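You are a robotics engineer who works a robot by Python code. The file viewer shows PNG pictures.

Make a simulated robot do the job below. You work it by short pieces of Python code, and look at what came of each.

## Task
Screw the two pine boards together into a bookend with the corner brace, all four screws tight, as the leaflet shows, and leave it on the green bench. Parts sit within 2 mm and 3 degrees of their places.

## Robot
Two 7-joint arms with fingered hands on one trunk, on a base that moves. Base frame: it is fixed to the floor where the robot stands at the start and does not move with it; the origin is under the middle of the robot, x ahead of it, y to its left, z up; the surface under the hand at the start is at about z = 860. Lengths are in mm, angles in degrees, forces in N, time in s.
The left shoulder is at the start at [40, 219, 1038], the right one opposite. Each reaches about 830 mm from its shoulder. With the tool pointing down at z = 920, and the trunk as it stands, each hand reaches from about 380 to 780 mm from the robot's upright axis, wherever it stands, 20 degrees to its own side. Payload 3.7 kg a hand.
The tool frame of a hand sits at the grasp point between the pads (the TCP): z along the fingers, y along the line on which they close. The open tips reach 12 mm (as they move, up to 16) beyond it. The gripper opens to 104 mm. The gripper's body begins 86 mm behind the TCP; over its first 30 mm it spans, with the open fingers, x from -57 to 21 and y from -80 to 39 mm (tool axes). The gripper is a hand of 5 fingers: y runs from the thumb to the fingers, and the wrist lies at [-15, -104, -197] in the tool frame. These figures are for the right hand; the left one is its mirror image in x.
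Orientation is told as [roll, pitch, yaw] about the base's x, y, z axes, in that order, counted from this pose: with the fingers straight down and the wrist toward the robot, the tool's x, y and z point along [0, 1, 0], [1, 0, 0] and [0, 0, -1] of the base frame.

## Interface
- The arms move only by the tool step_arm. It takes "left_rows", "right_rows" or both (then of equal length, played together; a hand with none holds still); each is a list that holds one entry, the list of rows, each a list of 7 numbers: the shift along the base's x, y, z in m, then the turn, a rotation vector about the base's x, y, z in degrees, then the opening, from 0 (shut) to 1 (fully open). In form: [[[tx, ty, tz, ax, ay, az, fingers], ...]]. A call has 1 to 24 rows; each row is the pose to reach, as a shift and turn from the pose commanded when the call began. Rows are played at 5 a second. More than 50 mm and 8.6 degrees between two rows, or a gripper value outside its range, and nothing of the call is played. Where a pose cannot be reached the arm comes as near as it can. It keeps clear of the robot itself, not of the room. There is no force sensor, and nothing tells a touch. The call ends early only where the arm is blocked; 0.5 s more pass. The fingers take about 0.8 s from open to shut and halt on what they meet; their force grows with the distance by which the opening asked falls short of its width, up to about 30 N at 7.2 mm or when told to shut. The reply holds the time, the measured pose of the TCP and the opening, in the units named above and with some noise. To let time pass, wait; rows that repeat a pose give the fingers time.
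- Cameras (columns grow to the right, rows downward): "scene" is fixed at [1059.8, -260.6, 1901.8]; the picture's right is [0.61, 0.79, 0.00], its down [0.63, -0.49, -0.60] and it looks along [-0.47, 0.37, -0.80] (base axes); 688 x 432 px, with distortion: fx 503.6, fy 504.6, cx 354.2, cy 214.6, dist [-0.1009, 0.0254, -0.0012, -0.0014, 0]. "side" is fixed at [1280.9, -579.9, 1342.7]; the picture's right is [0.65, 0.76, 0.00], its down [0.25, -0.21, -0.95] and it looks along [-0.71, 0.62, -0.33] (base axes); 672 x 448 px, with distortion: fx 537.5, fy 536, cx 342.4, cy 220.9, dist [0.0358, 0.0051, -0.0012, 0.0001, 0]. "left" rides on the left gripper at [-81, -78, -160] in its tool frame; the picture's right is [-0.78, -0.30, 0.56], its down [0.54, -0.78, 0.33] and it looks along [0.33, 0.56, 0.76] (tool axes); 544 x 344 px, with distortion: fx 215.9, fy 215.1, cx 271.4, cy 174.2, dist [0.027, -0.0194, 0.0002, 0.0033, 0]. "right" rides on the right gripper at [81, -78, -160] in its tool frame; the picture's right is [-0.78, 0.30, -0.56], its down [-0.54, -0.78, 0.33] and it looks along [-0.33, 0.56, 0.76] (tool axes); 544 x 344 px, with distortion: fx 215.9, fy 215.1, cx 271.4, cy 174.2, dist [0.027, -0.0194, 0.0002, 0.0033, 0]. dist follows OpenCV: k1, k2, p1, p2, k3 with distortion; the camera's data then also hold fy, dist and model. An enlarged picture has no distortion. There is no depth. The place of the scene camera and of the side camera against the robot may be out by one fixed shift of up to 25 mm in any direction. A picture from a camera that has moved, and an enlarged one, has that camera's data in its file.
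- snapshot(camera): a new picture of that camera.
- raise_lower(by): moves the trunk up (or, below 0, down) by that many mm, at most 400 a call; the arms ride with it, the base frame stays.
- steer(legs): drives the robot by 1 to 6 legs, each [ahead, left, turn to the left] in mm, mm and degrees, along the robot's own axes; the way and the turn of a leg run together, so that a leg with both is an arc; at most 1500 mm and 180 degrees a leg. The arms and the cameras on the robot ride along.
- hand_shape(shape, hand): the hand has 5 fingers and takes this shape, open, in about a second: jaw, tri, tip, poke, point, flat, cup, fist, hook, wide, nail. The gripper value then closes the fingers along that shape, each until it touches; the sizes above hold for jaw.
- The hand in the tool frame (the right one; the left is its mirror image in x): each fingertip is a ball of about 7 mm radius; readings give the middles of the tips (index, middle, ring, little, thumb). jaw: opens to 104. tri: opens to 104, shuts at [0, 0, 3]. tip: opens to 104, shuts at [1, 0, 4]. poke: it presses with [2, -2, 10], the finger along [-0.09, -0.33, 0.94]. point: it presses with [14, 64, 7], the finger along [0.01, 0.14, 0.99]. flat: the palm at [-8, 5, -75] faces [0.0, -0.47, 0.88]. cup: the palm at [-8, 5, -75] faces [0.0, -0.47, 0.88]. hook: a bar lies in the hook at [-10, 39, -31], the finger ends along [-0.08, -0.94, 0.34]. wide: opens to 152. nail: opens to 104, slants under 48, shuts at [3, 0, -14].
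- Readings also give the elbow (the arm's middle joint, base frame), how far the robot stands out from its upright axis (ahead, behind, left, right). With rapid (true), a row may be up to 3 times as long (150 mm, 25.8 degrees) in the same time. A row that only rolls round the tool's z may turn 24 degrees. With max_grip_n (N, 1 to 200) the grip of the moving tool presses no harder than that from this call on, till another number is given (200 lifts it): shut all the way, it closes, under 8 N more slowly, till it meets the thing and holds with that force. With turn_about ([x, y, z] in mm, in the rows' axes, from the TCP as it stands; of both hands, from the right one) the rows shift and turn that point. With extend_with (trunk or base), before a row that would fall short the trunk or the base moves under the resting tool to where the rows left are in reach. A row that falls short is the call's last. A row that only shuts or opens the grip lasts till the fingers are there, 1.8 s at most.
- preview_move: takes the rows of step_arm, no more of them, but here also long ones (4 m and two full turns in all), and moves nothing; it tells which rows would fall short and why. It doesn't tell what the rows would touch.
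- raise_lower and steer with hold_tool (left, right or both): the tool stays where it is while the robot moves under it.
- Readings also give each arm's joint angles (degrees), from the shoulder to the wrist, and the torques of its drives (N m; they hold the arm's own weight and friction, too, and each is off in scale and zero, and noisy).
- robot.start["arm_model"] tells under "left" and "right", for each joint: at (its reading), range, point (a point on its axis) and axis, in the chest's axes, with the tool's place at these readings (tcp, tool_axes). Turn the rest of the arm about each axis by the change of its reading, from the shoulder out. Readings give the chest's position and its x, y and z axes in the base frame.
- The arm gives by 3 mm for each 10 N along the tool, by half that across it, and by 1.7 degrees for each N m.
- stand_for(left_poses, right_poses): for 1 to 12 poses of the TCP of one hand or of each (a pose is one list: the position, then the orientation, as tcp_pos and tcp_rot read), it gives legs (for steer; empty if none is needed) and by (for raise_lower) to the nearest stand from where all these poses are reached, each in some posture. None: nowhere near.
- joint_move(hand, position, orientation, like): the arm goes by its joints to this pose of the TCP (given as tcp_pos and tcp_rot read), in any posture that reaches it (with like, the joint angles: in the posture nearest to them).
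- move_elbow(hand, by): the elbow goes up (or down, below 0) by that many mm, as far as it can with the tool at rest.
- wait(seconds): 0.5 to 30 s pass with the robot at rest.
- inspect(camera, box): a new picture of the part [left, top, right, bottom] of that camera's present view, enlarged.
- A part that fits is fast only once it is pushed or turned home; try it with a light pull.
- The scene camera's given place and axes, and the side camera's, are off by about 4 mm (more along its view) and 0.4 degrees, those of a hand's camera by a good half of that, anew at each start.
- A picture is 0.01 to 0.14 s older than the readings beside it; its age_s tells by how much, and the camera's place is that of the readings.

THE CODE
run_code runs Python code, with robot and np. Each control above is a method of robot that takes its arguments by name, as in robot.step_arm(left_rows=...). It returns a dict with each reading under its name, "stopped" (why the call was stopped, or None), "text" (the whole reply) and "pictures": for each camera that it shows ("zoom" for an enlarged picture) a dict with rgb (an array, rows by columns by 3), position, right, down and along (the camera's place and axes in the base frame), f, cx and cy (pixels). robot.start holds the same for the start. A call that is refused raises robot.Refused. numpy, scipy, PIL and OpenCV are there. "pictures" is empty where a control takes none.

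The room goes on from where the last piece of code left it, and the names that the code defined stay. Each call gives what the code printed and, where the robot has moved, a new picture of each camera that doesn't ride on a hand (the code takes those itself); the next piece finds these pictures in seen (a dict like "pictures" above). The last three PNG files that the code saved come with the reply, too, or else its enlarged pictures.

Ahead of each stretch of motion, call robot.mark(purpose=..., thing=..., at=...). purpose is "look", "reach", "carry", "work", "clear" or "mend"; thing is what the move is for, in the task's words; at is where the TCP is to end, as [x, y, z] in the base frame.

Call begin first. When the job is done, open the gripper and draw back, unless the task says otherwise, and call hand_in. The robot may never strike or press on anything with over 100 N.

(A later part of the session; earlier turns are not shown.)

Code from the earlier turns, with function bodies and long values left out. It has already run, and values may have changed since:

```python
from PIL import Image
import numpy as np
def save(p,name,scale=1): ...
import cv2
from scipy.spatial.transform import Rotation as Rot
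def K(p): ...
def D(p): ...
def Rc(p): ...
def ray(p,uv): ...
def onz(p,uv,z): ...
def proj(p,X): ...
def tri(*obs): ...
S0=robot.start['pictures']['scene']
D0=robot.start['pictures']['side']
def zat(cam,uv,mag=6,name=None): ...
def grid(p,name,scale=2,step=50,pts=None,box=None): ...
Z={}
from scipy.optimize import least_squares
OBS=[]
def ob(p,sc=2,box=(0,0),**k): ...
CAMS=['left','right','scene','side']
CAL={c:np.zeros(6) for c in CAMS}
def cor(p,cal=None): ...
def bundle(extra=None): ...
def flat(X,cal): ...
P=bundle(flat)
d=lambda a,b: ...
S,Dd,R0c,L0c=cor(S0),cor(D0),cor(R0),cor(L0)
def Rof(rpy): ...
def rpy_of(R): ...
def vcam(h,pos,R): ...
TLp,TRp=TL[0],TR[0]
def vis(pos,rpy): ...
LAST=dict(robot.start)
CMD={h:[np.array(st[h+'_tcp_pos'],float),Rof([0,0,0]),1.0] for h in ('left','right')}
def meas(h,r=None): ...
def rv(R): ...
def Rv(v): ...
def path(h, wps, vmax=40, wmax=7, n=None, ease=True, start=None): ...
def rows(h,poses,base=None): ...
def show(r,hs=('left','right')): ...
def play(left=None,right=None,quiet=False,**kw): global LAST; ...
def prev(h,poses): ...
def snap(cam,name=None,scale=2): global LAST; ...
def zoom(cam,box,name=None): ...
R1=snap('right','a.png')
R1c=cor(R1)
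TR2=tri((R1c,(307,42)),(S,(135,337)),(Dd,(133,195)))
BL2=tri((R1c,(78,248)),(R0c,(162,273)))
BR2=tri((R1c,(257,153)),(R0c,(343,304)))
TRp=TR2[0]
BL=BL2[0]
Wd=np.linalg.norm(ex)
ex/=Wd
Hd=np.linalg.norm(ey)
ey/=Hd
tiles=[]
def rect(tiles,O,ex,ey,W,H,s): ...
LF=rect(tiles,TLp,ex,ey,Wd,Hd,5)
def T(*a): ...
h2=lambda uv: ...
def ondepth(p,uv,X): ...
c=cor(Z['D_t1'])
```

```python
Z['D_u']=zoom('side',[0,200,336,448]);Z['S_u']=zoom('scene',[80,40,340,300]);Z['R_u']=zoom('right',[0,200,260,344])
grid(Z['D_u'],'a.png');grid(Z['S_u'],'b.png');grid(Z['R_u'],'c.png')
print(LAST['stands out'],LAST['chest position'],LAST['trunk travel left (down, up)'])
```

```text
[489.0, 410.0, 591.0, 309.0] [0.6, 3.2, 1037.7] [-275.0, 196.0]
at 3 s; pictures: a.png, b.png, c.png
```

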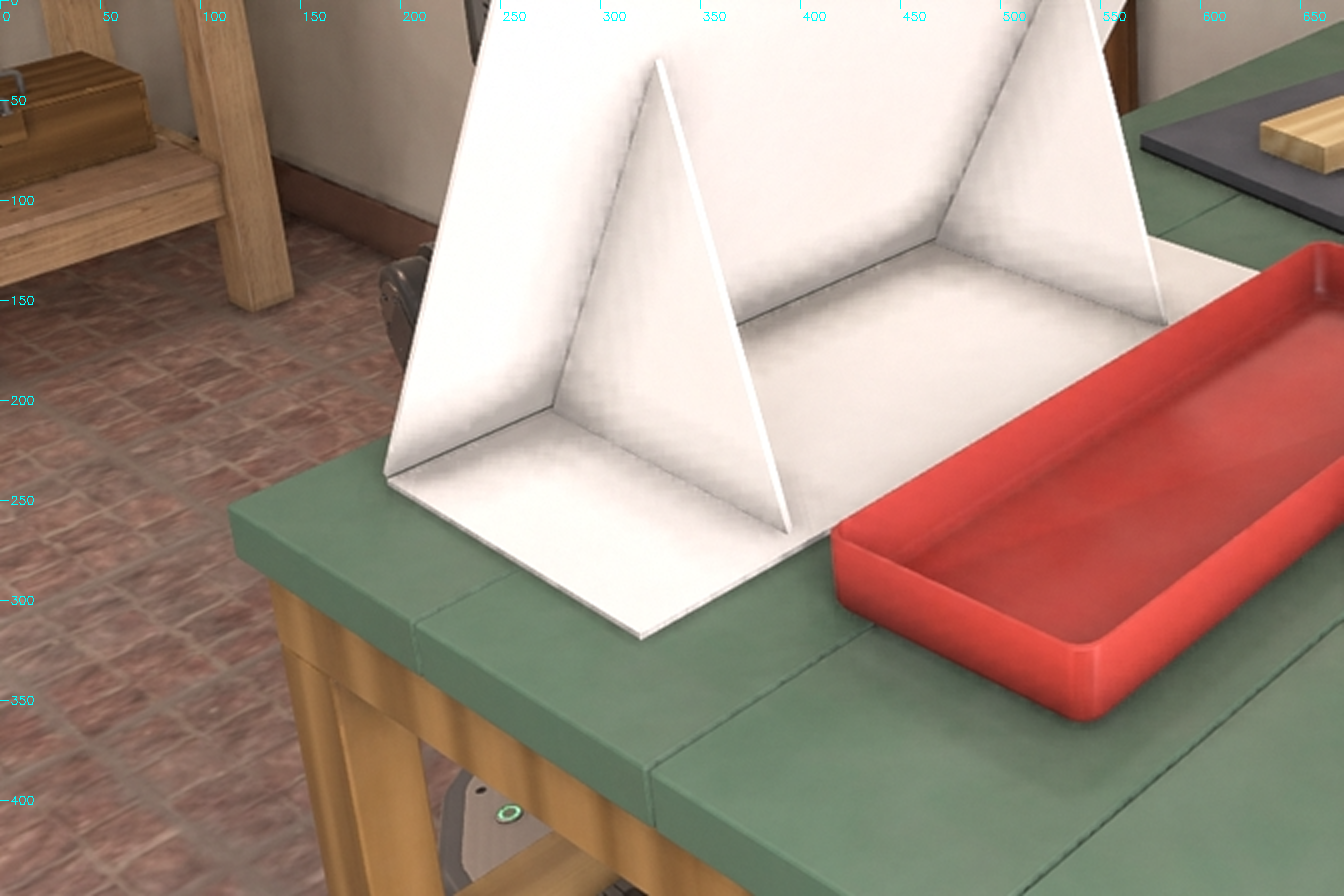

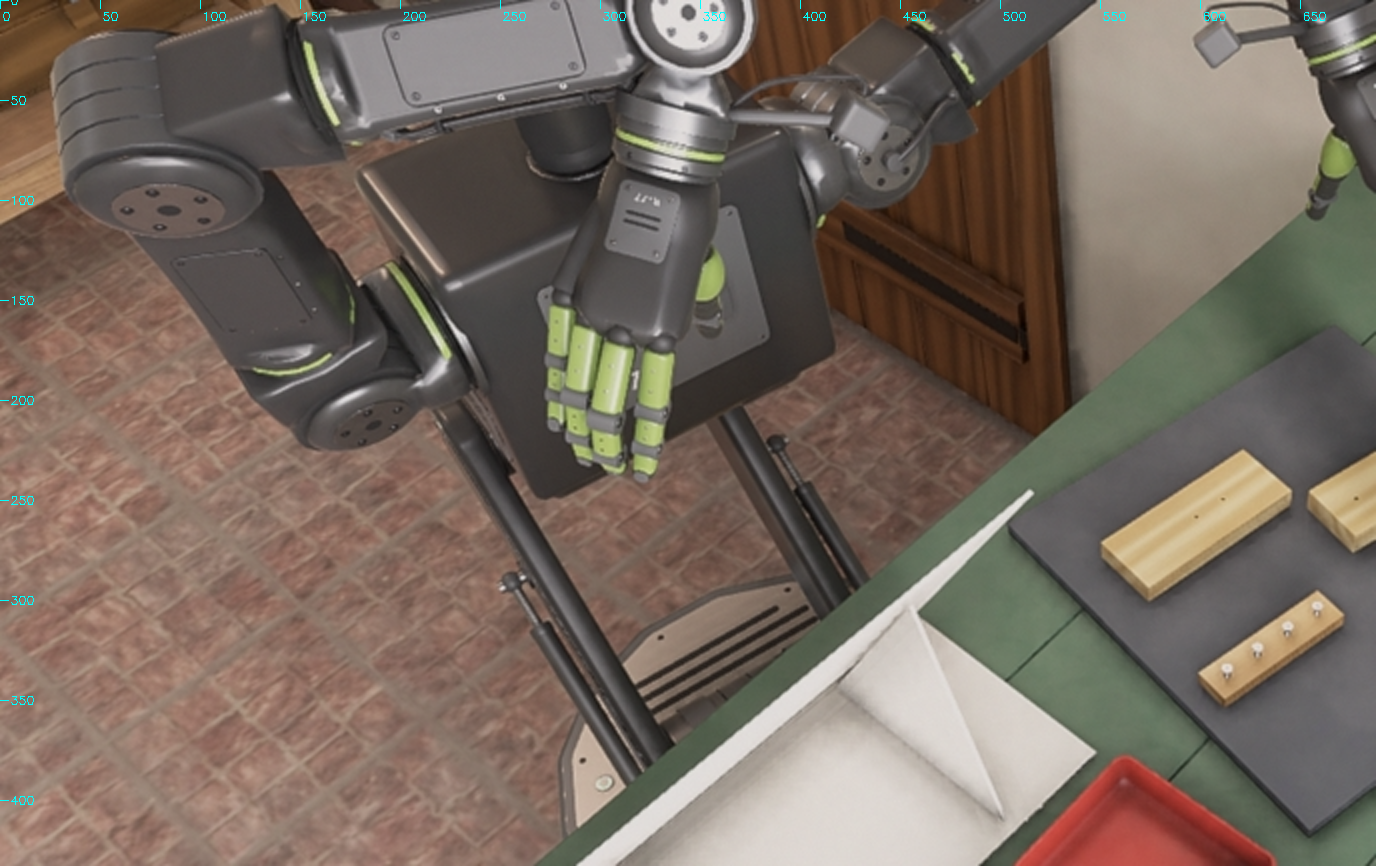

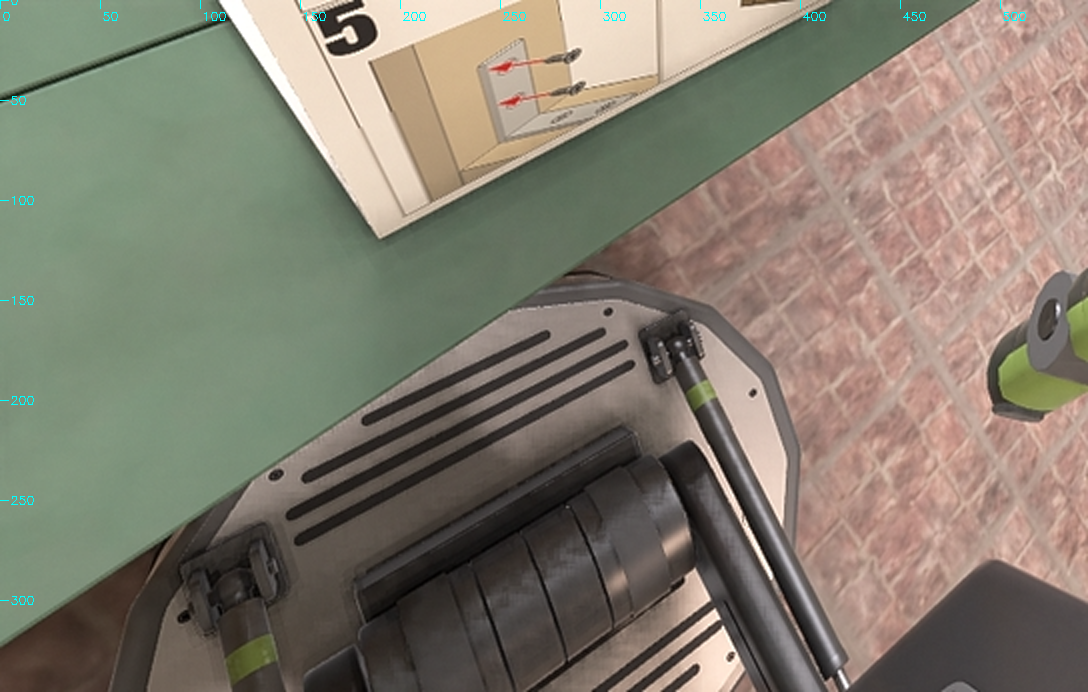

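```python
c=cor(Z['R_u'])
print('edge',[onz(c,h2(u),866) for u in [(0,645),(500,318),(980,0)]])
print('edge L',[onz(L0c,h2(u),866) for u in [(430,688),(390,520),(480,220),(660,5)]])
print('edge S',[onz(S,u,866) for u in [(110,347),(250,222),(330,163),(400,100)]])
print('bolt',T(('R_u',(752,393)),('S_u',(582,761))), T(('D_u',(509,813)),('S_u',(604,784))), T(('D_u',(482,790)),('S_u',(582,761))))
for zz in (250,300,350): print(zz,[onz(c,h2(u),zz) for u in [(600,280),(700,305),(800,460),(120,640),(190,520)]])
print('chest',[onz(cor(Z['S_u']),h2(u),1130) for u in [(450,290),(790,130),(360,175)]])
AM=robot.start['arm_model']
def fk(h,q,full=False):
    m=AM[h];R=np.eye(3);t=np.zeros(3);pts=[];axs=[]
    for i in range(7):
        a=np.array(m['axis'][i]);a=a/np.linalg.norm(a);p=np.array(m['point'][i])
        pts.append(R@p+t);axs.append(R@a)
        Ri=Rot.from_rotvec(a*np.radians(q[i]-m['at'][i])).as_matrix()
        t=R@(p-Ri@p)+t;R=R@Ri
    u,s,vt=np.linalg.svd(np.array(m['tool_axes']).T)
    P_,R_=R@np.array(m['tcp'])+t,R@(u@vt)
    return (P_,R_,np.array(pts),np.array(axs)) if full else (P_,R_)
p,R=fk('right',LAST['right_joint angles']);print(p+np.array(LAST['chest position']),rpy_of(R))
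def ik(h,pos,R,chest,head=0,q0=None,w=0.02):
    m=AM[h];Rh=Rv([0,0,head]);pos=Rh.T@(np.array(pos)-chest);R=Rh.T@R
    lo,hi=np.array(m['range']).T;q0=np.clip(np.array(q0 if q0 is not None else m['at'],float),lo+1,hi-1)
    def f(q):
        a,b=fk(h,q);return np.r_[a-pos,3*rv(b@R.T),w*(q-q0),0.05*np.maximum(0,q-(hi-15)),0.05*np.maximum(0,(lo+15)-q)]
    s=least_squares(f,q0,bounds=(lo,hi),max_nfev=60)
    pts=fk(h,s.x,True)[2]
    return s.x,np.linalg.norm(s.fun[:6]),Rh@pts[3]+chest,Rh@pts[5]+chest
```

```text
edge [array([285.14, 147.15, 866.  ]), array([313.08,  17.78, 866.  ]), array([ 373.81, -252.95,  866.  ])]
edge L [array([346.52, 740.66, 866.  ]), array([510.03, 771.36, 866.  ]), array([829.69, 538.38, 866.  ]), array([920.78, 210.18, 866.  ])]
edge S [array([ 419.81, -419.72,  866.  ]), array([319.06,  -2.97, 866.  ]), array([281.09, 274.66, 866.  ]), array([200.85, 600.78, 866.  ])]
bolt (array([ 100.63, -181.25,  515.45]), [32.8, 32.8]) (array([ -70.71, -188.96,  255.41]), [0.2, 0.2]) (array([-115.65, -194.77,  253.15]), [0.8, 0.8])
250 [array([ 226.75, -125.19,  250.  ]), array([ 155.63, -204.02,  250.  ]), array([ -56.8 , -249.33,  250.  ]), array([129.47, 221.18, 250.  ]), array([187.39, 173.35, 250.  ])]
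300 [array([ 233.54, -116.47,  300.  ]), array([ 165.78, -191.57,  300.  ]), array([ -36.63, -234.75,  300.  ]), array([140.85, 213.57, 300.  ]), array([196.04, 167.99, 300.  ])]
350 [array([ 240.33, -107.74,  350.  ]), array([ 175.93, -179.13,  350.  ]), array([ -16.46, -220.17,  350.  ]), array([152.23, 205.95, 350.  ]), array([204.69, 162.63, 350.  ])]
chest [array([ 125.49, -135.44, 1130.  ]), array([ 116.4,  131.6, 1130. ]), array([ -27.92, -137.94, 1130.  ])]
[ 339.87  -71.6  1167.12] [ -9.87   0.36 -50.05]
at 3 s; pictures: none, as the robot has not moved
```

```python
c=cor(Z['S_u'])
print('wall floor',[onz(c,h2(u),0) for u in [(835,312),(1035,435)]],[onz(S,u,0) for u in [(108,50),(505,302),(688,405)]], onz(S,(103,82),0))
def Rz(a): return Rv([0,0,a])
def Rx(a): return Rv([a,0,0])
def Ry(a): return Rv([0,a,0])
KP={'right':{
 'drv':([846,62,1049],Rof([0,0,10])),'drvUp':([846,62,1140],Rof([0,0,10])),
 's1':([565,279,1050],Rof([0,0,0])),'s4':([567,189,1050],Rof([0,0,0])),
 'g2':([506,400,1055],Rof([0,0,0])),'g1up':([505,373,1130],Rof([0,0,0])),'h1':([438,291,1050],Rof([0,0,0])),'h2up':([439,263,1100],Rof([0,0,0]))},
 'left':{
 'brace':([635,362,886],Rz(11)@Ry(20)@Rof([0,0,90])),'bracePut':([504,349,948],Ry(-70)@Rof([0,0,90])),
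 'hold':([506,432,890],Rof([-30,0,0])),'tip':([437,327,980],Rof([60,0,0])),'hold2':([437,327,975],Rof([-60,0,0]))}}
SEED={'right':[[121.9,11.6,-73.3,90.9,-94.9,105.6,-102],[60,50,-40,90,-90,70,-50],[90,60,-20,60,-90,60,0]],'left':[[9.1,107.2,16.2,101.3,102.8,-74.9,16],[60,50,40,90,90,-70,50],[40,30,20,70,0,-30,0],[40,30,0,70,-60,30,0]]}
def study(b,head,zc=1228,hs=('right','left'),KP=KP):
    ch=np.array([b[0],b[1],zc])
    for h in hs:
        for n,(p,R) in KP[h].items():
            o=sorted([ik(h,p,R,ch,head,q0) for q0 in SEED[h]],key=lambda t:round(t[1],0))[0]
            print(h,n,'err %.1f'%o[1],np.round(o[0]),'elb',np.round(o[2]),'wr',np.round(o[3]))
study((50,190),25)
```

```text
wall floor [array([-837.07,  528.92,    0.  ]), array([-407.8 ,  633.08,    0.  ])] [array([-2074.46,   183.25,     0.  ]), array([699.49, 838.73,   0.  ]), array([1453.75, 1069.42,    0.  ])] [-1771.62    38.91     0.  ]
right drv err 0.0 [  90.   47.  -85.   51. -106.   59. -158.] elb [ 480.  -95. 1229.] wr [ 746.   29. 1246.]
right drvUp err 0.0 [ 100.   44.  -84.   46. -104.   68. -163.] elb [ 482.  -81. 1270.] wr [ 746.   29. 1337.]
right s1 err 0.0 [  96.   35.  -94.  110. -122.   95.  -81.] elb [ 494.  -27. 1255.] wr [ 461.  264. 1247.]
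right s4 err 0.0 [  96.   52.  -93.  122. -123.   93.  -85.] elb [ 470. -119. 1249.] wr [ 463.  174. 1247.]
right g2 err 0.0 [  98.   11.  -95.   95. -118.   98.  -72.] elb [ 479.  102. 1269.] wr [ 402.  385. 1252.]
right g1up err 0.0 [ 107.   15.  -92.   99. -109.  101.  -75.] elb [ 476.   74. 1320.] wr [ 401.  358. 1327.]
right h1 err 0.0 [ 103.   23.  -98.  126. -112.  103.  -55.] elb [ 489.   31. 1293.] wr [ 334.  276. 1247.]
right h2up err 0.0 [ 111.   29.  -95.  130. -103.  103.  -58.] elb [ 480.   -5. 1329.] wr [ 335.  248. 1297.]
left brace err 83.3 [ 76. -23. -90.  22.  56. -93. 115.] elb [ 304.  391. 1161.] wr [ 580.  306. 1107.]
left bracePut err 0.1 [ 18.  -0. -63. 100. -55. -87. 148.] elb [ 99. 433. 931.] wr [ 313.  245. 1001.]
left hold err 0.0 [ 35.  22. -37.  88.  57. -62.  17.] elb [116. 579. 995.] wr [ 402.  544. 1053.]
left tip err 0.0 [  32.  -14.  -71.   96.  -47. -115.   -1.] elb [183. 387. 974.] wr [ 333.  164. 1092.]
left hold2 err 0.0 [ 23.  24. -33. 108.  73. -56.  33.] elb [ 62. 566. 965.] wr [ 333.  505. 1061.]
at 3 s; pictures: none, as the robot has not moved
```

```python
import time
rng=np.random.default_rng(0)
def fkq(h,q): return fk(h,q)
def margin(h,q):
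    lo,hi=np.array(AM[h]['range']).T; return np.minimum(q-lo,hi-q).min()
def best(h,p,R,ch,head,n=6):
    lo,hi=np.array(AM[h]['range']).T;out=[]
    for q0 in SEED[h]+[rng.uniform(lo*.6,hi*.6) for _ in range(n)]:
        o=ik(h,p,R,ch,head,q0,w=0.003)
        if o[1]<1.5: out.append((margin(h,o[0]),)+o)
    return sorted(out,key=lambda t:-t[0])
t0=time.time()
for nm,ya,t in (('+101',90,25),('-79',-90,20)):
  for b,head,zc in (((45,60),-15,1140),((35,130),-20,1140),((20,200),-20,1140)):
    ch=np.array([*b,zc])
    for n,p,R in (('pick',[635,362,888],Rz(11)@Ry(t)@Rof([0,0,ya])),('put',[504,349,948],Ry(t-90)@Rof([0,0,ya]))):
        o=best('left',p,R,ch,head,3)
        print(nm,b,head,n,[(round(x[0]),np.round(x[1]).tolist(),np.round(x[3]).tolist()) for x in o[:2]])
print(time.time()-t0)
```

```text
+101 (45, 60) -15 pick [(17, [84.0, -2.0, 92.0, 39.0, 51.0, 98.0, -110.0], [445.0, 184.0, 1105.0]), (17, [83.0, -2.0, 91.0, 39.0, -128.0, -98.0, 70.0], [445.0, 184.0, 1105.0])]
+101 (45, 60) -15 put []
+101 (35, 130) -20 pick [(13, [82.0, -5.0, 88.0, 42.0, -124.0, -102.0, 72.0], [439.0, 205.0, 1100.0]), (13, [82.0, -5.0, 88.0, 42.0, -124.0, -102.0, 72.0], [439.0, 205.0, 1099.0])]
+101 (35, 130) -20 put []
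+101 (20, 200) -20 pick [(7, [89.0, 1.0, 123.0, 20.0, 27.0, 108.0, -87.0], [436.0, 302.0, 1123.0]), (7, [88.0, 0.0, 117.0, 20.0, -148.0, -108.0, 92.0], [435.0, 300.0, 1120.0])]
+101 (20, 200) -20 put [(8, [-3.0, -8.0, -14.0, 136.0, -71.0, -87.0, 115.0], [118.0, 342.0, 827.0]), (8, [-3.0, -8.0, -14.0, 136.0, -70.0, -87.0, 115.0], [118.0, 343.0, 827.0])]
-79 (45, 60) -15 pick [(21, [88.0, 48.0, -115.0, 27.0, -28.0, 94.0, 96.0], [414.0, 418.0, 1125.0]), (14, [75.0, 48.0, -68.0, 27.0, -65.0, 101.0, 102.0], [409.0, 420.0, 1092.0])]
-79 (45, 60) -15 put [(13, [126.0, 27.0, 131.0, 131.0, -75.0, -100.0, 104.0], [401.0, 353.0, 1294.0]), (13, [-32.0, 30.0, 49.0, 131.0, -88.0, 54.0, 64.0], [57.0, 459.0, 908.0])]
-79 (35, 130) -20 pick [(21, [67.0, 56.0, -58.0, 46.0, -66.0, 94.0, 116.0], [402.0, 497.0, 1076.0]), (15, [98.0, 20.0, 129.0, 46.0, 79.0, 100.0, 69.0], [462.0, 334.0, 1170.0])]
-79 (35, 130) -20 put [(4, [-17.0, 11.0, 49.0, 140.0, -106.0, 72.0, 69.0], [101.0, 418.0, 842.0]), (4, [-44.0, 37.0, 43.0, 140.0, -103.0, 35.0, 81.0], [62.0, 564.0, 955.0])]
-79 (20, 200) -20 pick [(26, [70.0, 49.0, -62.0, 47.0, -67.0, 89.0, 122.0], [407.0, 534.0, 1074.0]), (20, [63.0, 46.0, -43.0, 47.0, -80.0, 95.0, 124.0], [405.0, 523.0, 1050.0])]
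-79 (20, 200) -20 put [(1, [-21.0, 25.0, 26.0, 143.0, -126.0, 53.0, 90.0], [99.0, 554.0, 870.0]), (1, [-4.0, 105.0, -38.0, 143.0, -47.0, -40.0, 51.0], [256.0, 674.0, 1211.0])]
27.32736039161682
at 3 s; pictures: none, as the robot has not moved
```

```python
def follow(h,poses,ch,head,q0):
    q=np.array(q0,float);out=[]
    for p,R,g in poses:
        q,e,el,wr=ik(h,p,R,ch,head,q,w=0.02);out.append((q,e,el,wr))
    return out
def rep(o,k=4):
    for i in list(range(0,len(o)-1,k))+[len(o)-1]: print('  ',i,np.round(o[i][0]),'e%.1f'%o[i][1],'elb',np.round(o[i][2]),'wr',np.round(o[i][3]))
tt=18
Rpick=Rz(11.2)@Ry(tt)@Rof([0,0,-90]);Rput=Rz(-1.5)@Ry(tt-90)@Rof([0,0,-90])
for b,head,zc in (((40,130),-18,1225),):
    ch=np.array([*b,zc]);s=[Rz(head)@np.array([414,449,1049.])+[*b,0],Rof([0,0,head]),1]
    pa=path('left',[([640,362,960],Rpick),([630,361,892],Rpick),([625,361,950],Rpick),([504,349,975],Rput),([504,349,942],Rput)],start=s)
    print(b,head);rep(follow('left',pa,ch,head,LAST['left_joint angles']),3)
KP['left']={k:KP['left'][k] for k in ('hold','tip','hold2')}
study((55,110),22)
```

```text
(40, 130) -18
   0 [-10.  77.  24. 111.  75. -72.  14.] e0.0 elb [ 247.  618. 1159.] wr [ 489.  477. 1247.]
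   3 [ 29.  69.  -8.  94.  84. -79. -10.] e0.0 elb [ 306.  581. 1132.] wr [ 562.  482. 1236.]
   6 [ 43.  57. -17.  74.  88. -91. -34.] e0.0 elb [ 355.  531. 1110.] wr [ 630.  484. 1203.]
   9 [  55.   47.  -25.   49.   89. -101.  -60.] e0.0 elb [ 397.  480. 1113.] wr [ 688.  480. 1149.]
   12 [ 50.  47. -25.  50.  89. -99. -64.] e0.0 elb [ 388.  482. 1096.] wr [ 681.  478. 1109.]
   15 [ 34.  57. -16.  78.  93. -88. -59.] e0.0 elb [ 336.  537. 1089.] wr [ 615.  472. 1153.]
   18 [  5.  63.   5. 104.  90. -70. -61.] e0.0 elb [ 262.  584. 1086.] wr [ 520.  464. 1156.]
   21 [-19.  51.  27. 123.  77. -62. -71.] e0.0 elb [ 178.  579. 1039.] wr [ 427.  458. 1135.]
   24 [-32.  36.  34. 133.  73. -49. -92.] e0.0 elb [  90.  547. 1006.] wr [ 355.  456. 1093.]
   27 [ -37.   25.   32.  130.   85.  -38. -126.] e0.0 elb [ 39. 510. 991.] wr [ 324.  458. 1036.]
   28 [ -37.   24.   30.  128.   87.  -37. -131.] e0.0 elb [ 35. 503. 987.] wr [ 324.  458. 1017.]
right drv err 0.0 [  90.   32.  -86.   43. -109.   59. -153.] elb [ 490. -115. 1232.] wr [ 746.   29. 1246.]
right drvUp err 0.0 [  99.   28.  -84.   36. -106.   68. -159.] elb [ 488.  -97. 1276.] wr [ 746.   29. 1337.]
right s1 err 0.0 [  96.   16.  -95.   93. -120.   93.  -81.] elb [ 486.  -28. 1261.] wr [ 461.  264. 1247.]
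right s4 err 0.0 [  96.   32.  -94.  110. -122.   94.  -82.] elb [ 489. -118. 1256.] wr [ 463.  174. 1247.]
right g2 err 0.0 [  98.   -8.  -96.   72. -117.   93.  -79.] elb [ 437.   94. 1269.] wr [ 402.  385. 1252.]
right g1up err 0.0 [ 105.   -3.  -91.   77. -111.   99.  -82.] elb [ 442.   68. 1312.] wr [ 401.  358. 1327.]
right h1 err 0.0 [ 101.    7.  -97.  108. -113.  102.  -59.] elb [ 470.   19. 1286.] wr [ 334.  276. 1247.]
right h2up err 0.0 [ 109.   12.  -94.  113. -105.  102.  -61.] elb [ 468.  -12. 1327.] wr [ 335.  248. 1297.]
left hold err 0.0 [ 35.  31. -31.  84.  69. -62.   7.] elb [ 111.  535. 1013.] wr [ 402.  544. 1053.]
left tip err 0.0 [  33.    1.  -66.  109.  -41. -115.   -2.] elb [181. 383. 968.] wr [ 333.  164. 1092.]
left hold2 err 0.0 [ 22.  36. -26. 104.  88. -56.  22.] elb [ 49. 533. 992.] wr [ 333.  505. 1061.]
at 3 s; pictures: none, as the robot has not moved
```

```python
def sync(r,hs=('left','right')):
    global LAST
    LAST=r
    for h in hs:
        p,R=meas(h,r);CMD[h]=[p,R,CMD[h][2]]
    print(r['stopped'],r['robot x, y, heading'],r['chest position'],r['trunk travel left (down, up)'],r['stands out']);show(r)
def leg(x,y,hd):
    x0,y0,h0=LAST['robot x, y, heading'];dh=hd-h0;a=np.radians(dh)
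    v=Rz(-(h0+dh/2))@np.array([x-x0,y-y0,0]);k=np.sinc(a/2/np.pi)
    return [float(v[0]/k),float(v[1]/k),float(dh)]
robot.mark(purpose='reach',thing='corner brace',at=[630,361,892])
r=robot.raise_lower(by=188,hold_tool='both');sync(r)
if not r['stopped']:
    lg=leg(40,130,-18);print(lg)
    r=robot.steer(legs=[lg]);sync(r)
```

```text
None [1.1, 0.5, 0.1] [2.9, 2.5, 1224.7] [-463.0, 8.0] [491.0, 296.0, 581.0, 304.0]
t 7.1 stopped None
left [ 414.9  448.4 1048.2] [-0.1, 0.1, 0.0] w 103.7 err [0. 0. 0.] [0. 0. 0.] 
   q [1.8, 64.3, 23.6, 115.0, 65.1, -86.4, 12.9] tq [4.3, 12.15, 5.19, 1.59, -0.03, 0.81, -0.03] elb [60.0, 508.3, 1095.4]
right [ 341.   -70.2 1164.7] [-10.1, 0.2, -50.0] w 103.5 err [0. 0. 0.] [0. 0. 0.] 
   q [148.2, 6.0, -117.7, 113.1, -58.9, 91.6, -50.9] tq [10.23, 2.76, 2.42, -3.73, -0.38, 0.82, -0.07] elb [213.1, -237.4, 1490.0]
[18.355967244252522, 134.53375447628522, -18.1]
stopped in leg 1: the robot was blocked (the scanner: something stands in the base's way); the commanded pose is now the measured one [37.4, 118.7, -17.2] [37.2, 122.3, 1224.2] [-462.0, 9.0] [490.0, 296.0, 581.0, 304.0]
t 13.1 stopped stopped in leg 1: the robot was blocked (the scanner: something stands in the base's way); the commanded pose is now the measured one
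left [ 561.6  427.7 1049.1] [-0.1, 0.1, -17.1] w 103.7 err [0. 0. 0.] [0. 0. 0.] 
   q [1.8, 64.4, 23.7, 115.1, 65.3, -86.6, 13.0] tq [4.44, 11.71, 5.04, 1.16, -0.07, 0.87, -0.04] elb [246.1, 588.4, 1091.9]
right [ 340.4  -46.6 1165.8] [-10.1, 0.1, -67.2] w 103.5 err [0. 0. 0.] [0. 0. 0.] 
   q [148.3, 6.1, -117.7, 113.0, -58.9, 91.7, -51.1] tq [9.95, 3.05, 2.36, -3.66, -0.46, 0.72, -0.03] elb [172.9, -167.6, 1489.9]
at 13 s; pictures: scene, side
```

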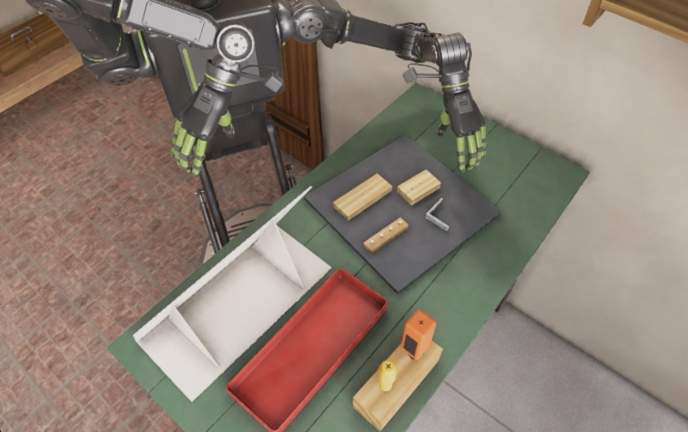

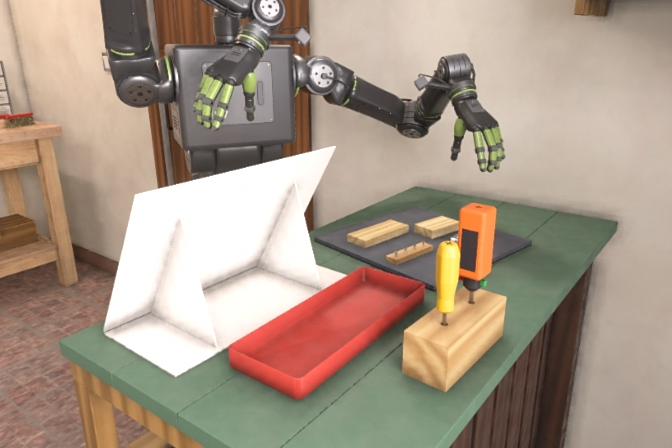

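```python
pa=path('left',[([640,362,960],Rpick,0.3),([630,361,892],Rpick),([625,361,950],Rpick),([504,349,975],Rput),([504,349,942],Rput)])
prev('left',pa)
L1=snap('left');
def zP(cam,X,mag=6,ref=None):
    ref=ref or snap(cam)
    return zat(cam,proj(cor(ref),X)[0],mag)
Z['L1_br']=zP('left',[600,375,885],4,L1);Z['L1_b']=zP('left',[480,340,890],2.5,L1)
nm=['Bc','BA','BB','Bi','A1','A2','Bcb']
grid(Z['L1_br'],'a.png',pts=proj(cor(Z['L1_br']),[P[n] for n in nm]))
grid(Z['L1_b'],'b.png',pts=proj(cor(Z['L1_b']),[P[n] for n in P]))
save(L1,'c.png',2)
```

```text
every row is in reach
left fingertips at the last pose, as now bent (base frame): [[503.0, 290.0, 937.0], [509.0, 289.0, 953.0], [510.0, 288.0, 971.0], [497.0, 291.0, 991.0], [507.0, 407.0, 943.0]]
at 13 s; pictures: scene, side, a.png, b.png, c.png
```

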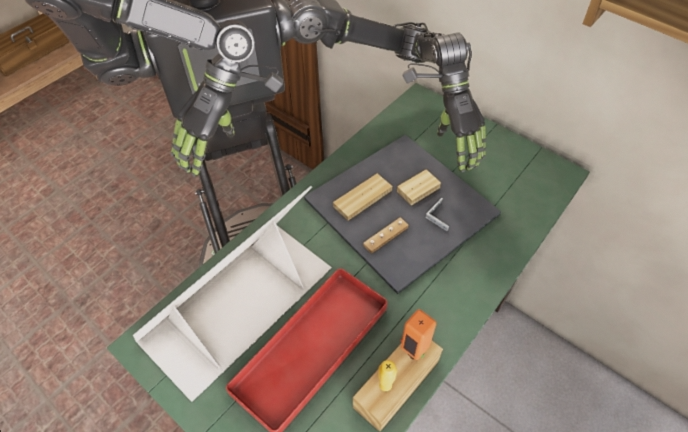

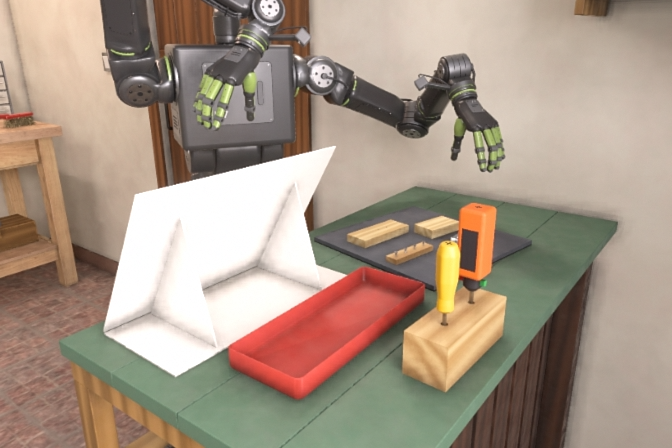

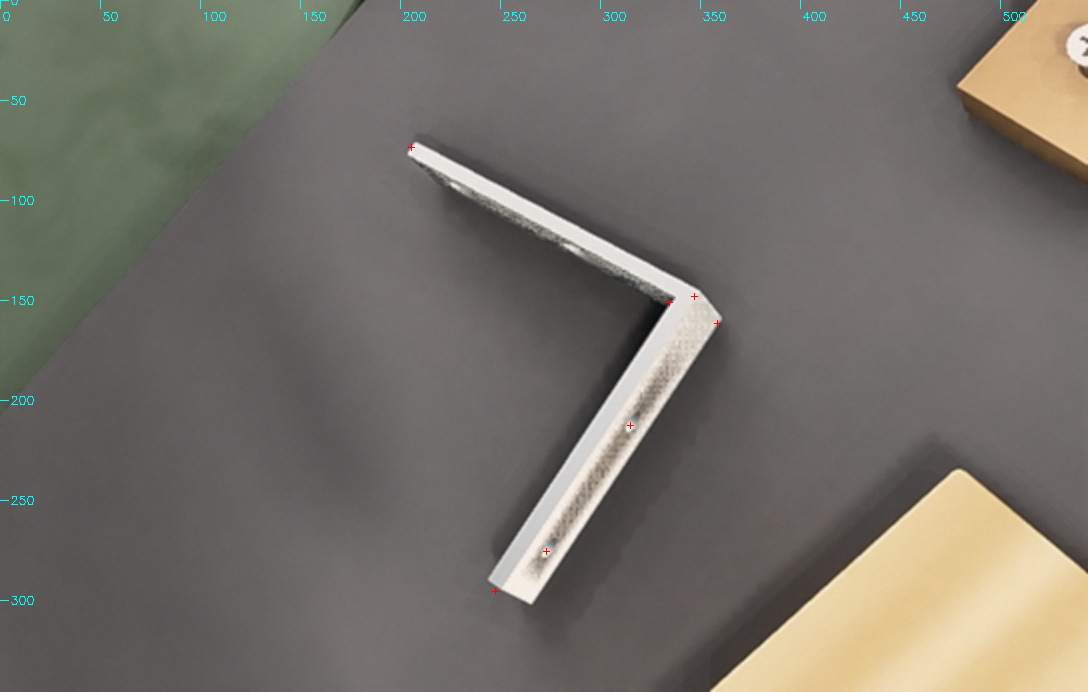

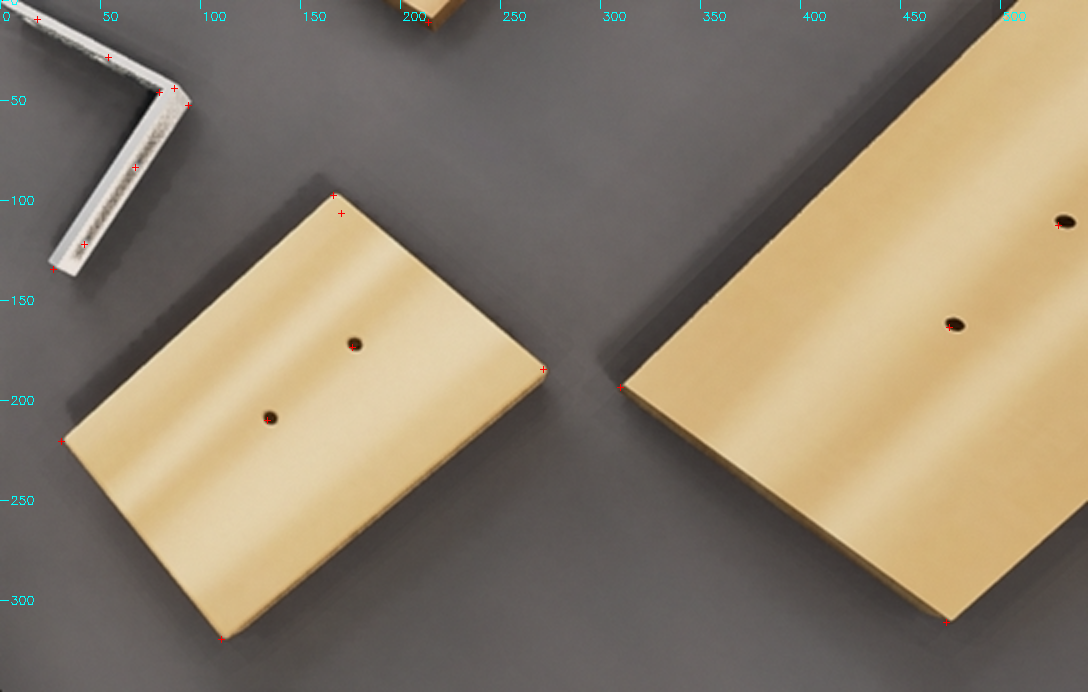

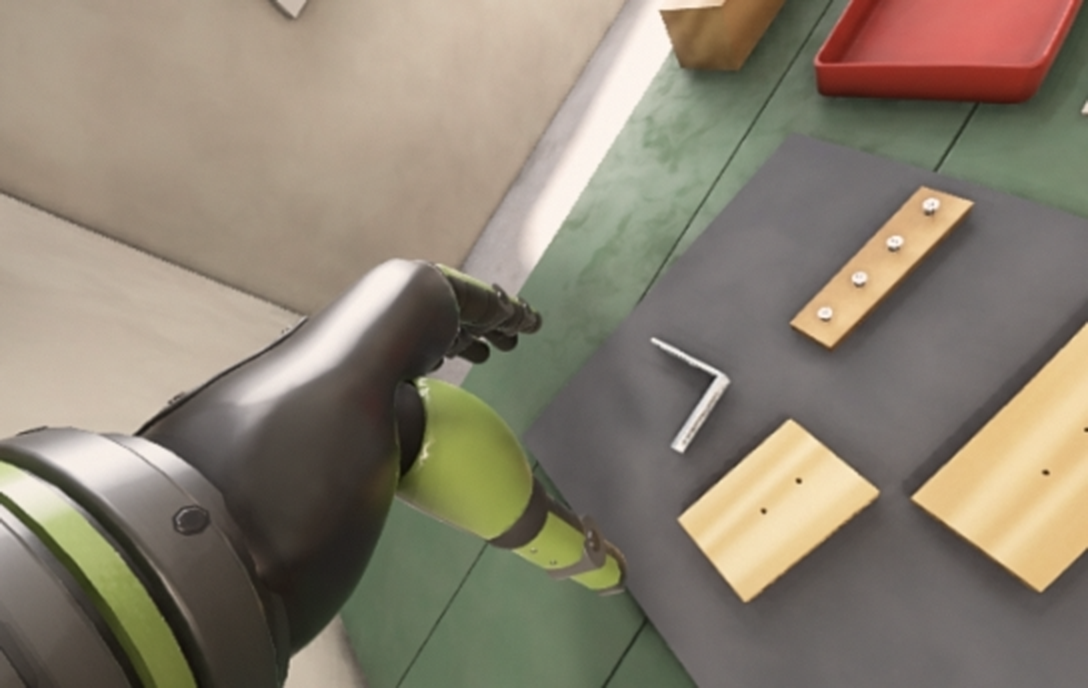

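```python
ob(Z['L1_b'],g1=(355,344),g2=(270,417),h1=(955,324),h2=(1065,221),Lpp=(621,386),Lmp=(951,620),Spp=(64,439),Smp=(226,638))
ob(Z['L1_br'],Bc=(699,290),BB=(415,141),Bcb=(722,318),Bi=(675,298))
uB=(P['BB']-P['Bc']);uB[2]=0;uB/=np.linalg.norm(uB);uA=np.array([-uB[1],uB[0],0]);print(uB,np.degrees(np.arctan2(uB[1],uB[0])))
G0=P['Bc']+uB*46+uA*1.6;G0[2]=892.5;print(G0)
robot.mark(purpose='reach',thing='corner brace',at=G0.tolist())
r=robot.hand_shape(shape='tri',hand='left');LAST=r;print(r['left_fingertips'],r['left_width'])
pre=G0+np.array([8,1.5,45])
pa=path('left',[(pre,Rpick,0.26)])
r=play(left=pa);print(r['left_fingertips'])
L2=snap('left','a.png')
```

```text
[0.98 0.19 0.  ] 11.164591269166191
[629.26 361.12 892.5 ]
[[-8.3, 58.3, 2.9], [9.4, 58.9, 4.3], [25.0, -8.4, -49.0], [36.8, -8.2, -55.1], [-0.3, -59.5, 1.6]] 102.2
t 17.5 stopped None
left [636.6 362.5 938.1] [-18.0, -0.1, -78.7] w 27.0 err [-0.66 -0.12  0.6 ] [-0.1  -0.02  0.1 ] 
   q [54.6, 42.8, -20.9, 43.9, 82.4, -103.2, -66.3] tq [9.84, 6.46, 3.19, 3.86, 0.55, -0.23, -0.03] elb [395.3, 458.9, 1101.9]
[[-9.4, 20.1, 4.2], [9.0, 21.1, 5.0], [24.8, -6.1, -55.2], [36.3, -7.7, -61.5], [-0.6, -21.4, 3.3]]
at 17 s; pictures: scene, side, a.png
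```

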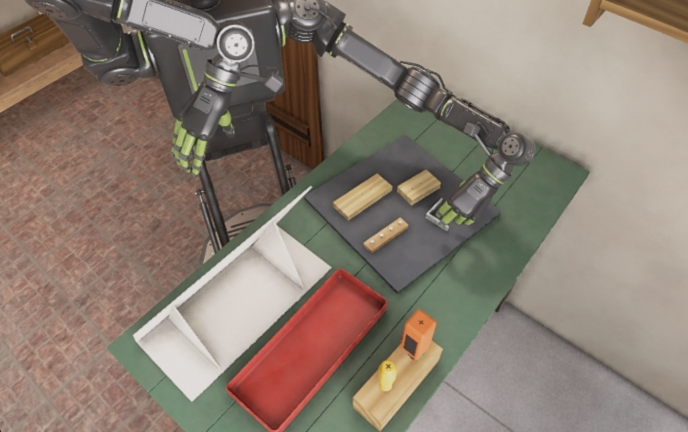

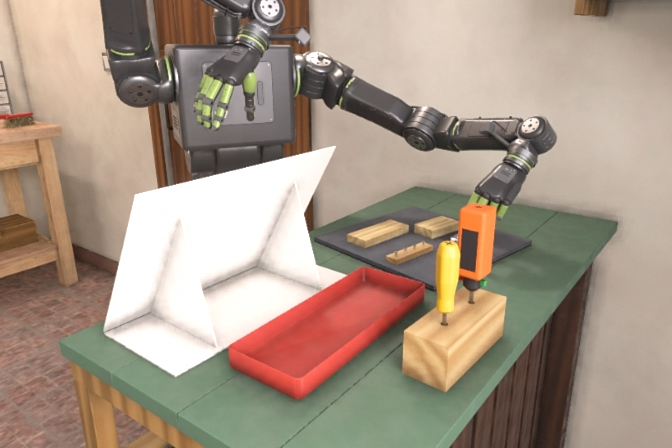

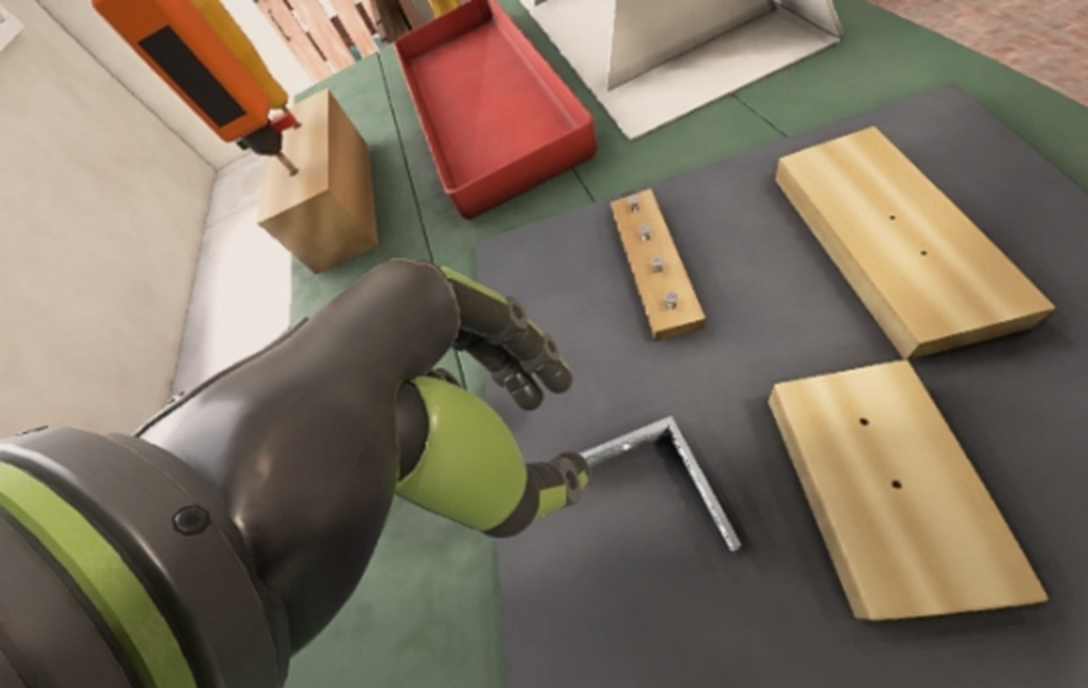

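```python
def avgcam(cam,n=8):
    ps=[snap(cam) for _ in range(n)]
    return dict(position=np.mean([p['position'] for p in ps],0),right=np.mean([p['right'] for p in ps],0),down=np.mean([p['down'] for p in ps],0),along=np.mean([p['along'] for p in ps],0)),np.std([p['position'] for p in ps],0),np.std([p['along'] for p in ps],0)
av,s1_,s2_=avgcam('left');print(av,s1_,s2_*57.3)
Z['L2_b']=zP('left',[500,380,890],3,L2);Z['L2_l']=zP('left',[440,280,890],3,L2);Z['L2_s']=zP('left',[575,300,890],2.2,L2);Z['L2_t']=zP('left',[848,62,960],4,L2)
for k in ('L2_b','L2_l','L2_s','L2_t'): Z[k].update(av)
for k,f in (('L2_b','a.png'),('L2_l','b.png'),('L2_s','c.png')): grid(Z[k],f,pts=proj(cor(Z[k]),[P[n] for n in P]))
```

```text
{'position': array([ 593.5,  433.1, 1115.9]), 'right': array([-0.95,  0.11, -0.29]), 'down': array([ 0.25,  0.84, -0.48]), 'along': array([ 0.19, -0.53, -0.83])} [0. 0. 0.] [0. 0. 0.]
at 17 s; pictures: a.png, b.png, c.png
```

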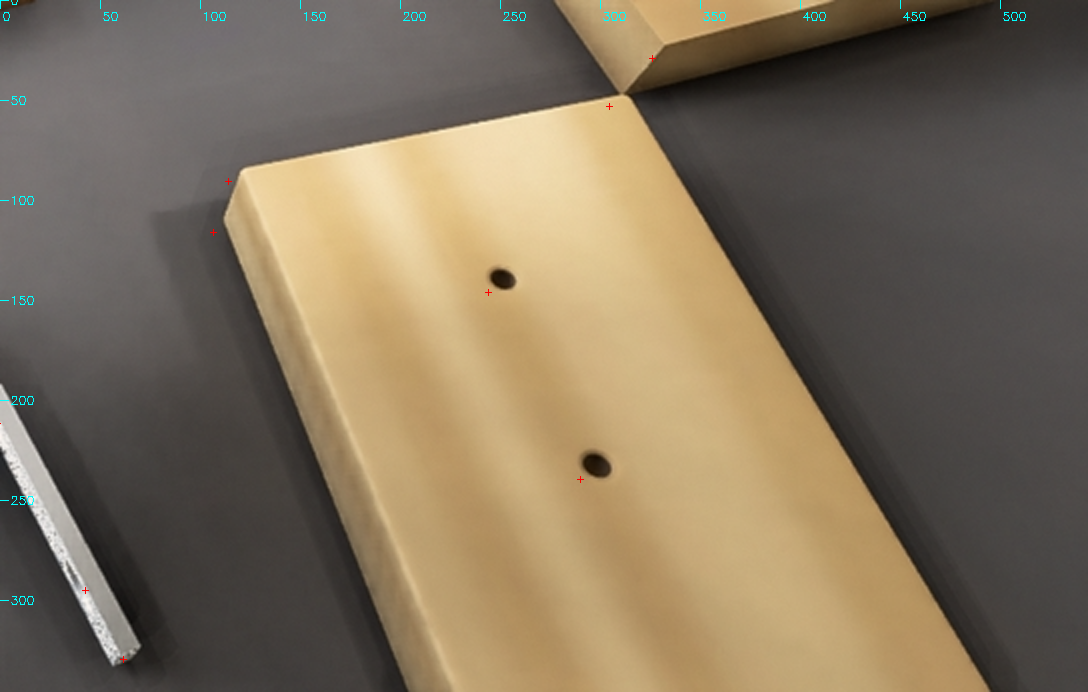

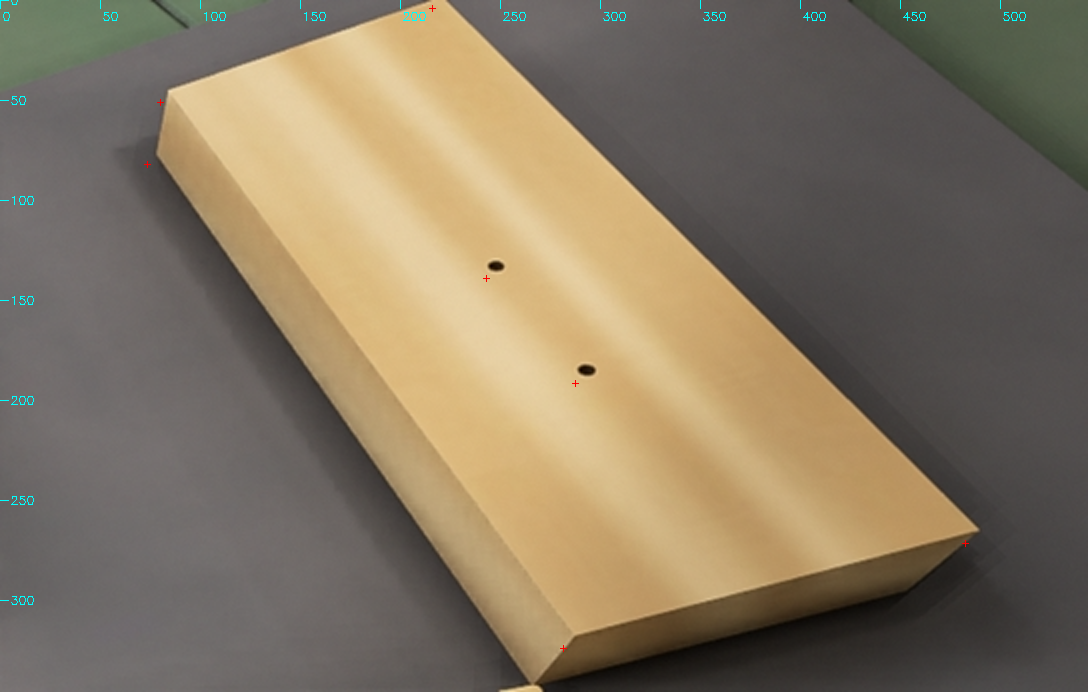

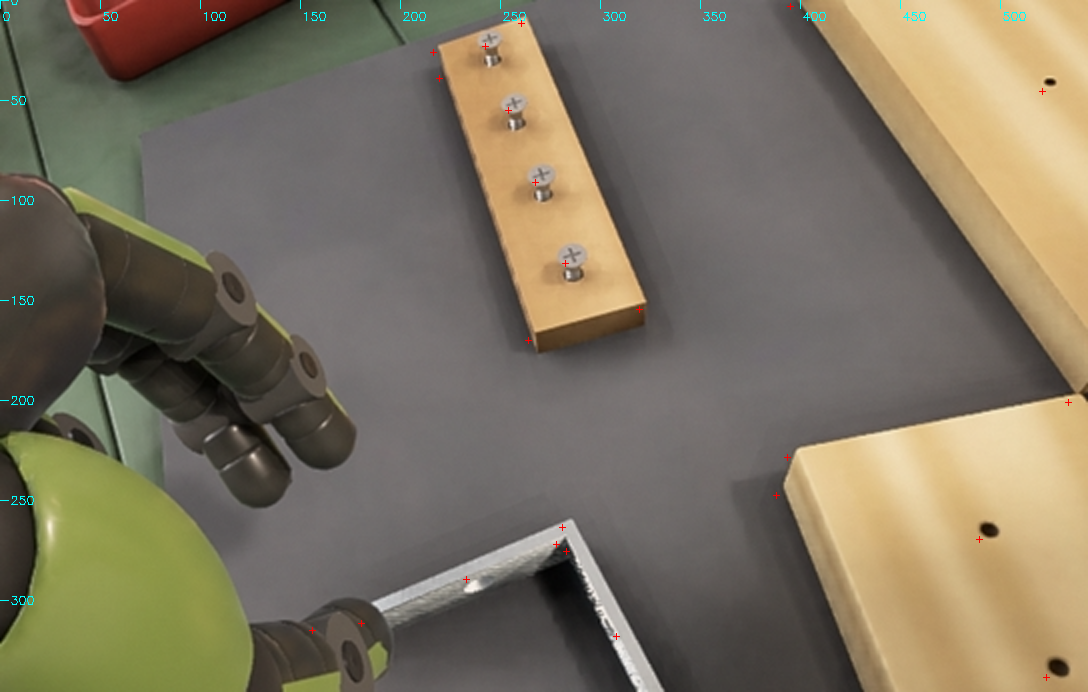

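```python
ob(Z['L2_b'],g1=(502,278),g2=(596,464),Lpp=(665,44),BA=(113,666))
OBS[:]=[o for o in OBS if not (o[0] is Z['L2_b'] and o[1]=='BA')]
ob(Z['L2_l'],h2=(496,266),h1=(586,370),Lpm=(168,90),Lb=(156,154),Lpp=(574,636),Lmp=(980,530))
ob(Z['L2_s'],s4=(489,39),s3=(514,103),s2=(541,174),s1=(571,256),tpm=(438,45),tpp=(536,333),tmp=(646,302),Bc=(571,518),Bi=(564,537))
grid(Z['L2_t'],'a.png',pts=proj(cor(Z['L2_t']),[[848.44,62.31,933.16],[873.2,120.41,932.99]]))
def pkey(p): return (p['cam'],tuple(np.round(p['position'],1)))
PN={}
def cor(p,cal=None,pn=None):
    cal=cal or CAL;pn=PN if pn is None else pn
    c=cal[p['cam']]+pn.get(pkey(p),0);R=Rc(p);q=dict(p)
    q['position']=np.array(p['position'])+R.T@c[:3]
    R2=Rot.from_rotvec(np.radians(c[3:])).as_matrix()@R
    q['right'],q['down'],q['along']=R2
    return q
def fproj(q,X):
    c=np.array([q['right'],q['down'],q['along']])@(X-q['position'])
    if 'dist' in q: return proj(q,X)[0]
    return np.array([c[0]/c[2]*q['f']+q['cx'],c[1]/c[2]*q['f']+q['cy']])
def bundle(extra=None,sp=0.3,sr=0.06):
    names=sorted({n for _,n,_ in OBS if len({pkey(p) for p,m,_ in OBS if m==n})>1})
    keys=sorted({pkey(p) for p,_,_ in OBS if p['cam'] in('left','right')})
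    X0=np.array([tri(*[(cor(p),uv) for p,m,uv in OBS if m==n])[0] for n in names]);k0=27+6*len(keys)
    def res(x):
        cal={c:x[6*i:6*i+6] for i,c in enumerate(CAMS)};sh=x[24:27];pn=dict(zip(keys,x[27:k0].reshape(-1,6)));X=dict(zip(names,x[k0:].reshape(-1,3)))
        cache={};o=[]
        for p,n,uv in OBS:
            if n not in X: continue
            if id(p) not in cache: cache[id(p)]=cor(p,cal,pn)
            o+=list((fproj(cache[id(p)],X[n])-uv)/0.6)
        for c in ('left','right'): o+=list(cal[c][:3]/np.array([2,2,3]))+list(cal[c][3:]/0.25)
        for c,p in (('scene',S0),('side',D0)): o+=list((cal[c][:3]-Rc(p)@sh)/np.array([3,3,6]))+list(cal[c][3:]/0.35)
        for k in keys: o+=list(pn[k][:3]/sp)+list(pn[k][3:]/sr)
        o+=list(sh/14)
        if extra: o+=list(extra(X,cal))
        return np.array(o)
    x0=np.r_[np.concatenate([CAL[c] for c in CAMS]),np.zeros(3),np.concatenate([PN.get(k,np.zeros(6)) for k in keys]),X0.ravel()]
    s=least_squares(res,x0,loss='soft_l1',f_scale=2,max_nfev=25)
    x=s.x
    for i,c in enumerate(CAMS): CAL[c]=x[6*i:6*i+6]
    PN.update(dict(zip(keys,x[27:k0].reshape(-1,6))))
    cov=np.linalg.inv(s.jac.T@s.jac);sd=np.sqrt(np.diag(cov))
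    print('rms',np.sqrt(np.mean(s.fun**2)),'shift',x[24:27]); print(CAL);print(PN);print('sd g1',sd[k0:].reshape(-1,3)[names.index('g1')],'sd left',sd[:6],'right',sd[6:12])
    return dict(zip(names,x[k0:].reshape(-1,3)))
t0=time.time();P=bundle(flat);print(time.time()-t0)
for n in ['Bc','BB','BA','Bcb','g1','g2','h1','h2','s1','s4','Sb','ot']: print(n,P[n])
print('long',d('Lpp','Lpm'),d('Lpp','Lmp'),'short',d('Spp','Spm'),d('Spp','Smp'),'holes',d('h1','h2'),d('g1','g2'),d('s1','s4'))
```

```text
rms 0.5388003652170047 shift [  4.17   3.15 -14.89]
{'left': array([-0.87,  0.97, -0.27, -0.07, -0.04,  0.13]), 'right': array([ 0.08,  0.58, -1.34, -0.  ,  0.27, -0.06]), 'scene': array([ 6.6 , 11.44, 14.4 , -0.5 , -0.15, -0.  ]), 'side': array([ 3.77, 13.41,  4.75,  0.11,  0.09, -0.05])}
{('left', (np.float64(335.5), np.float64(367.8), np.float64(1209.4))): array([-0.03, -0.11, -0.11, -0.06, -0.01,  0.03]), ('left', (np.float64(463.7), np.float64(374.1), np.float64(1210.4))): array([-0.01,  0.08,  0.04,  0.04,  0.02,  0.01]), ('left', (np.float64(593.5), np.float64(433.1), np.float64(1115.9))): array([ 0.02,  0.04,  0.07,  0.01, -0.01, -0.04]), ('right', (np.float64(346.3), np.float64(106.2), np.float64(1281.2))): array([ 0.  ,  0.01, -0.01, -0.  ,  0.01, -0.  ])}
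sd g1 [0.58 0.72 2.04] sd left [0.97 1.29 1.25 0.1  0.11 0.11] right [1.37 1.13 1.36 0.13 0.12 0.13]
13.313322305679321
Bc [582.68 351.03 893.38]
BB [646.15 363.59 893.49]
BA [570.12 414.52 893.67]
Bcb [582.58 350.97 875.44]
g1 [503.29 373.19 897.07]
g2 [504.05 401.05 897.06]
h1 [436.39 291.4  893.19]
h2 [437.66 263.55 893.24]
s1 [563.46 279.69 896.14]
s4 [565.76 189.94 896.1 ]
Sb [531.14 347.79 875.55]
ot [ 844.54   63.33 1089.07]
long 149.4 57.8 short 98.7 57.0 holes 27.9 27.9 89.8
at 17 s; pictures: a.png
```

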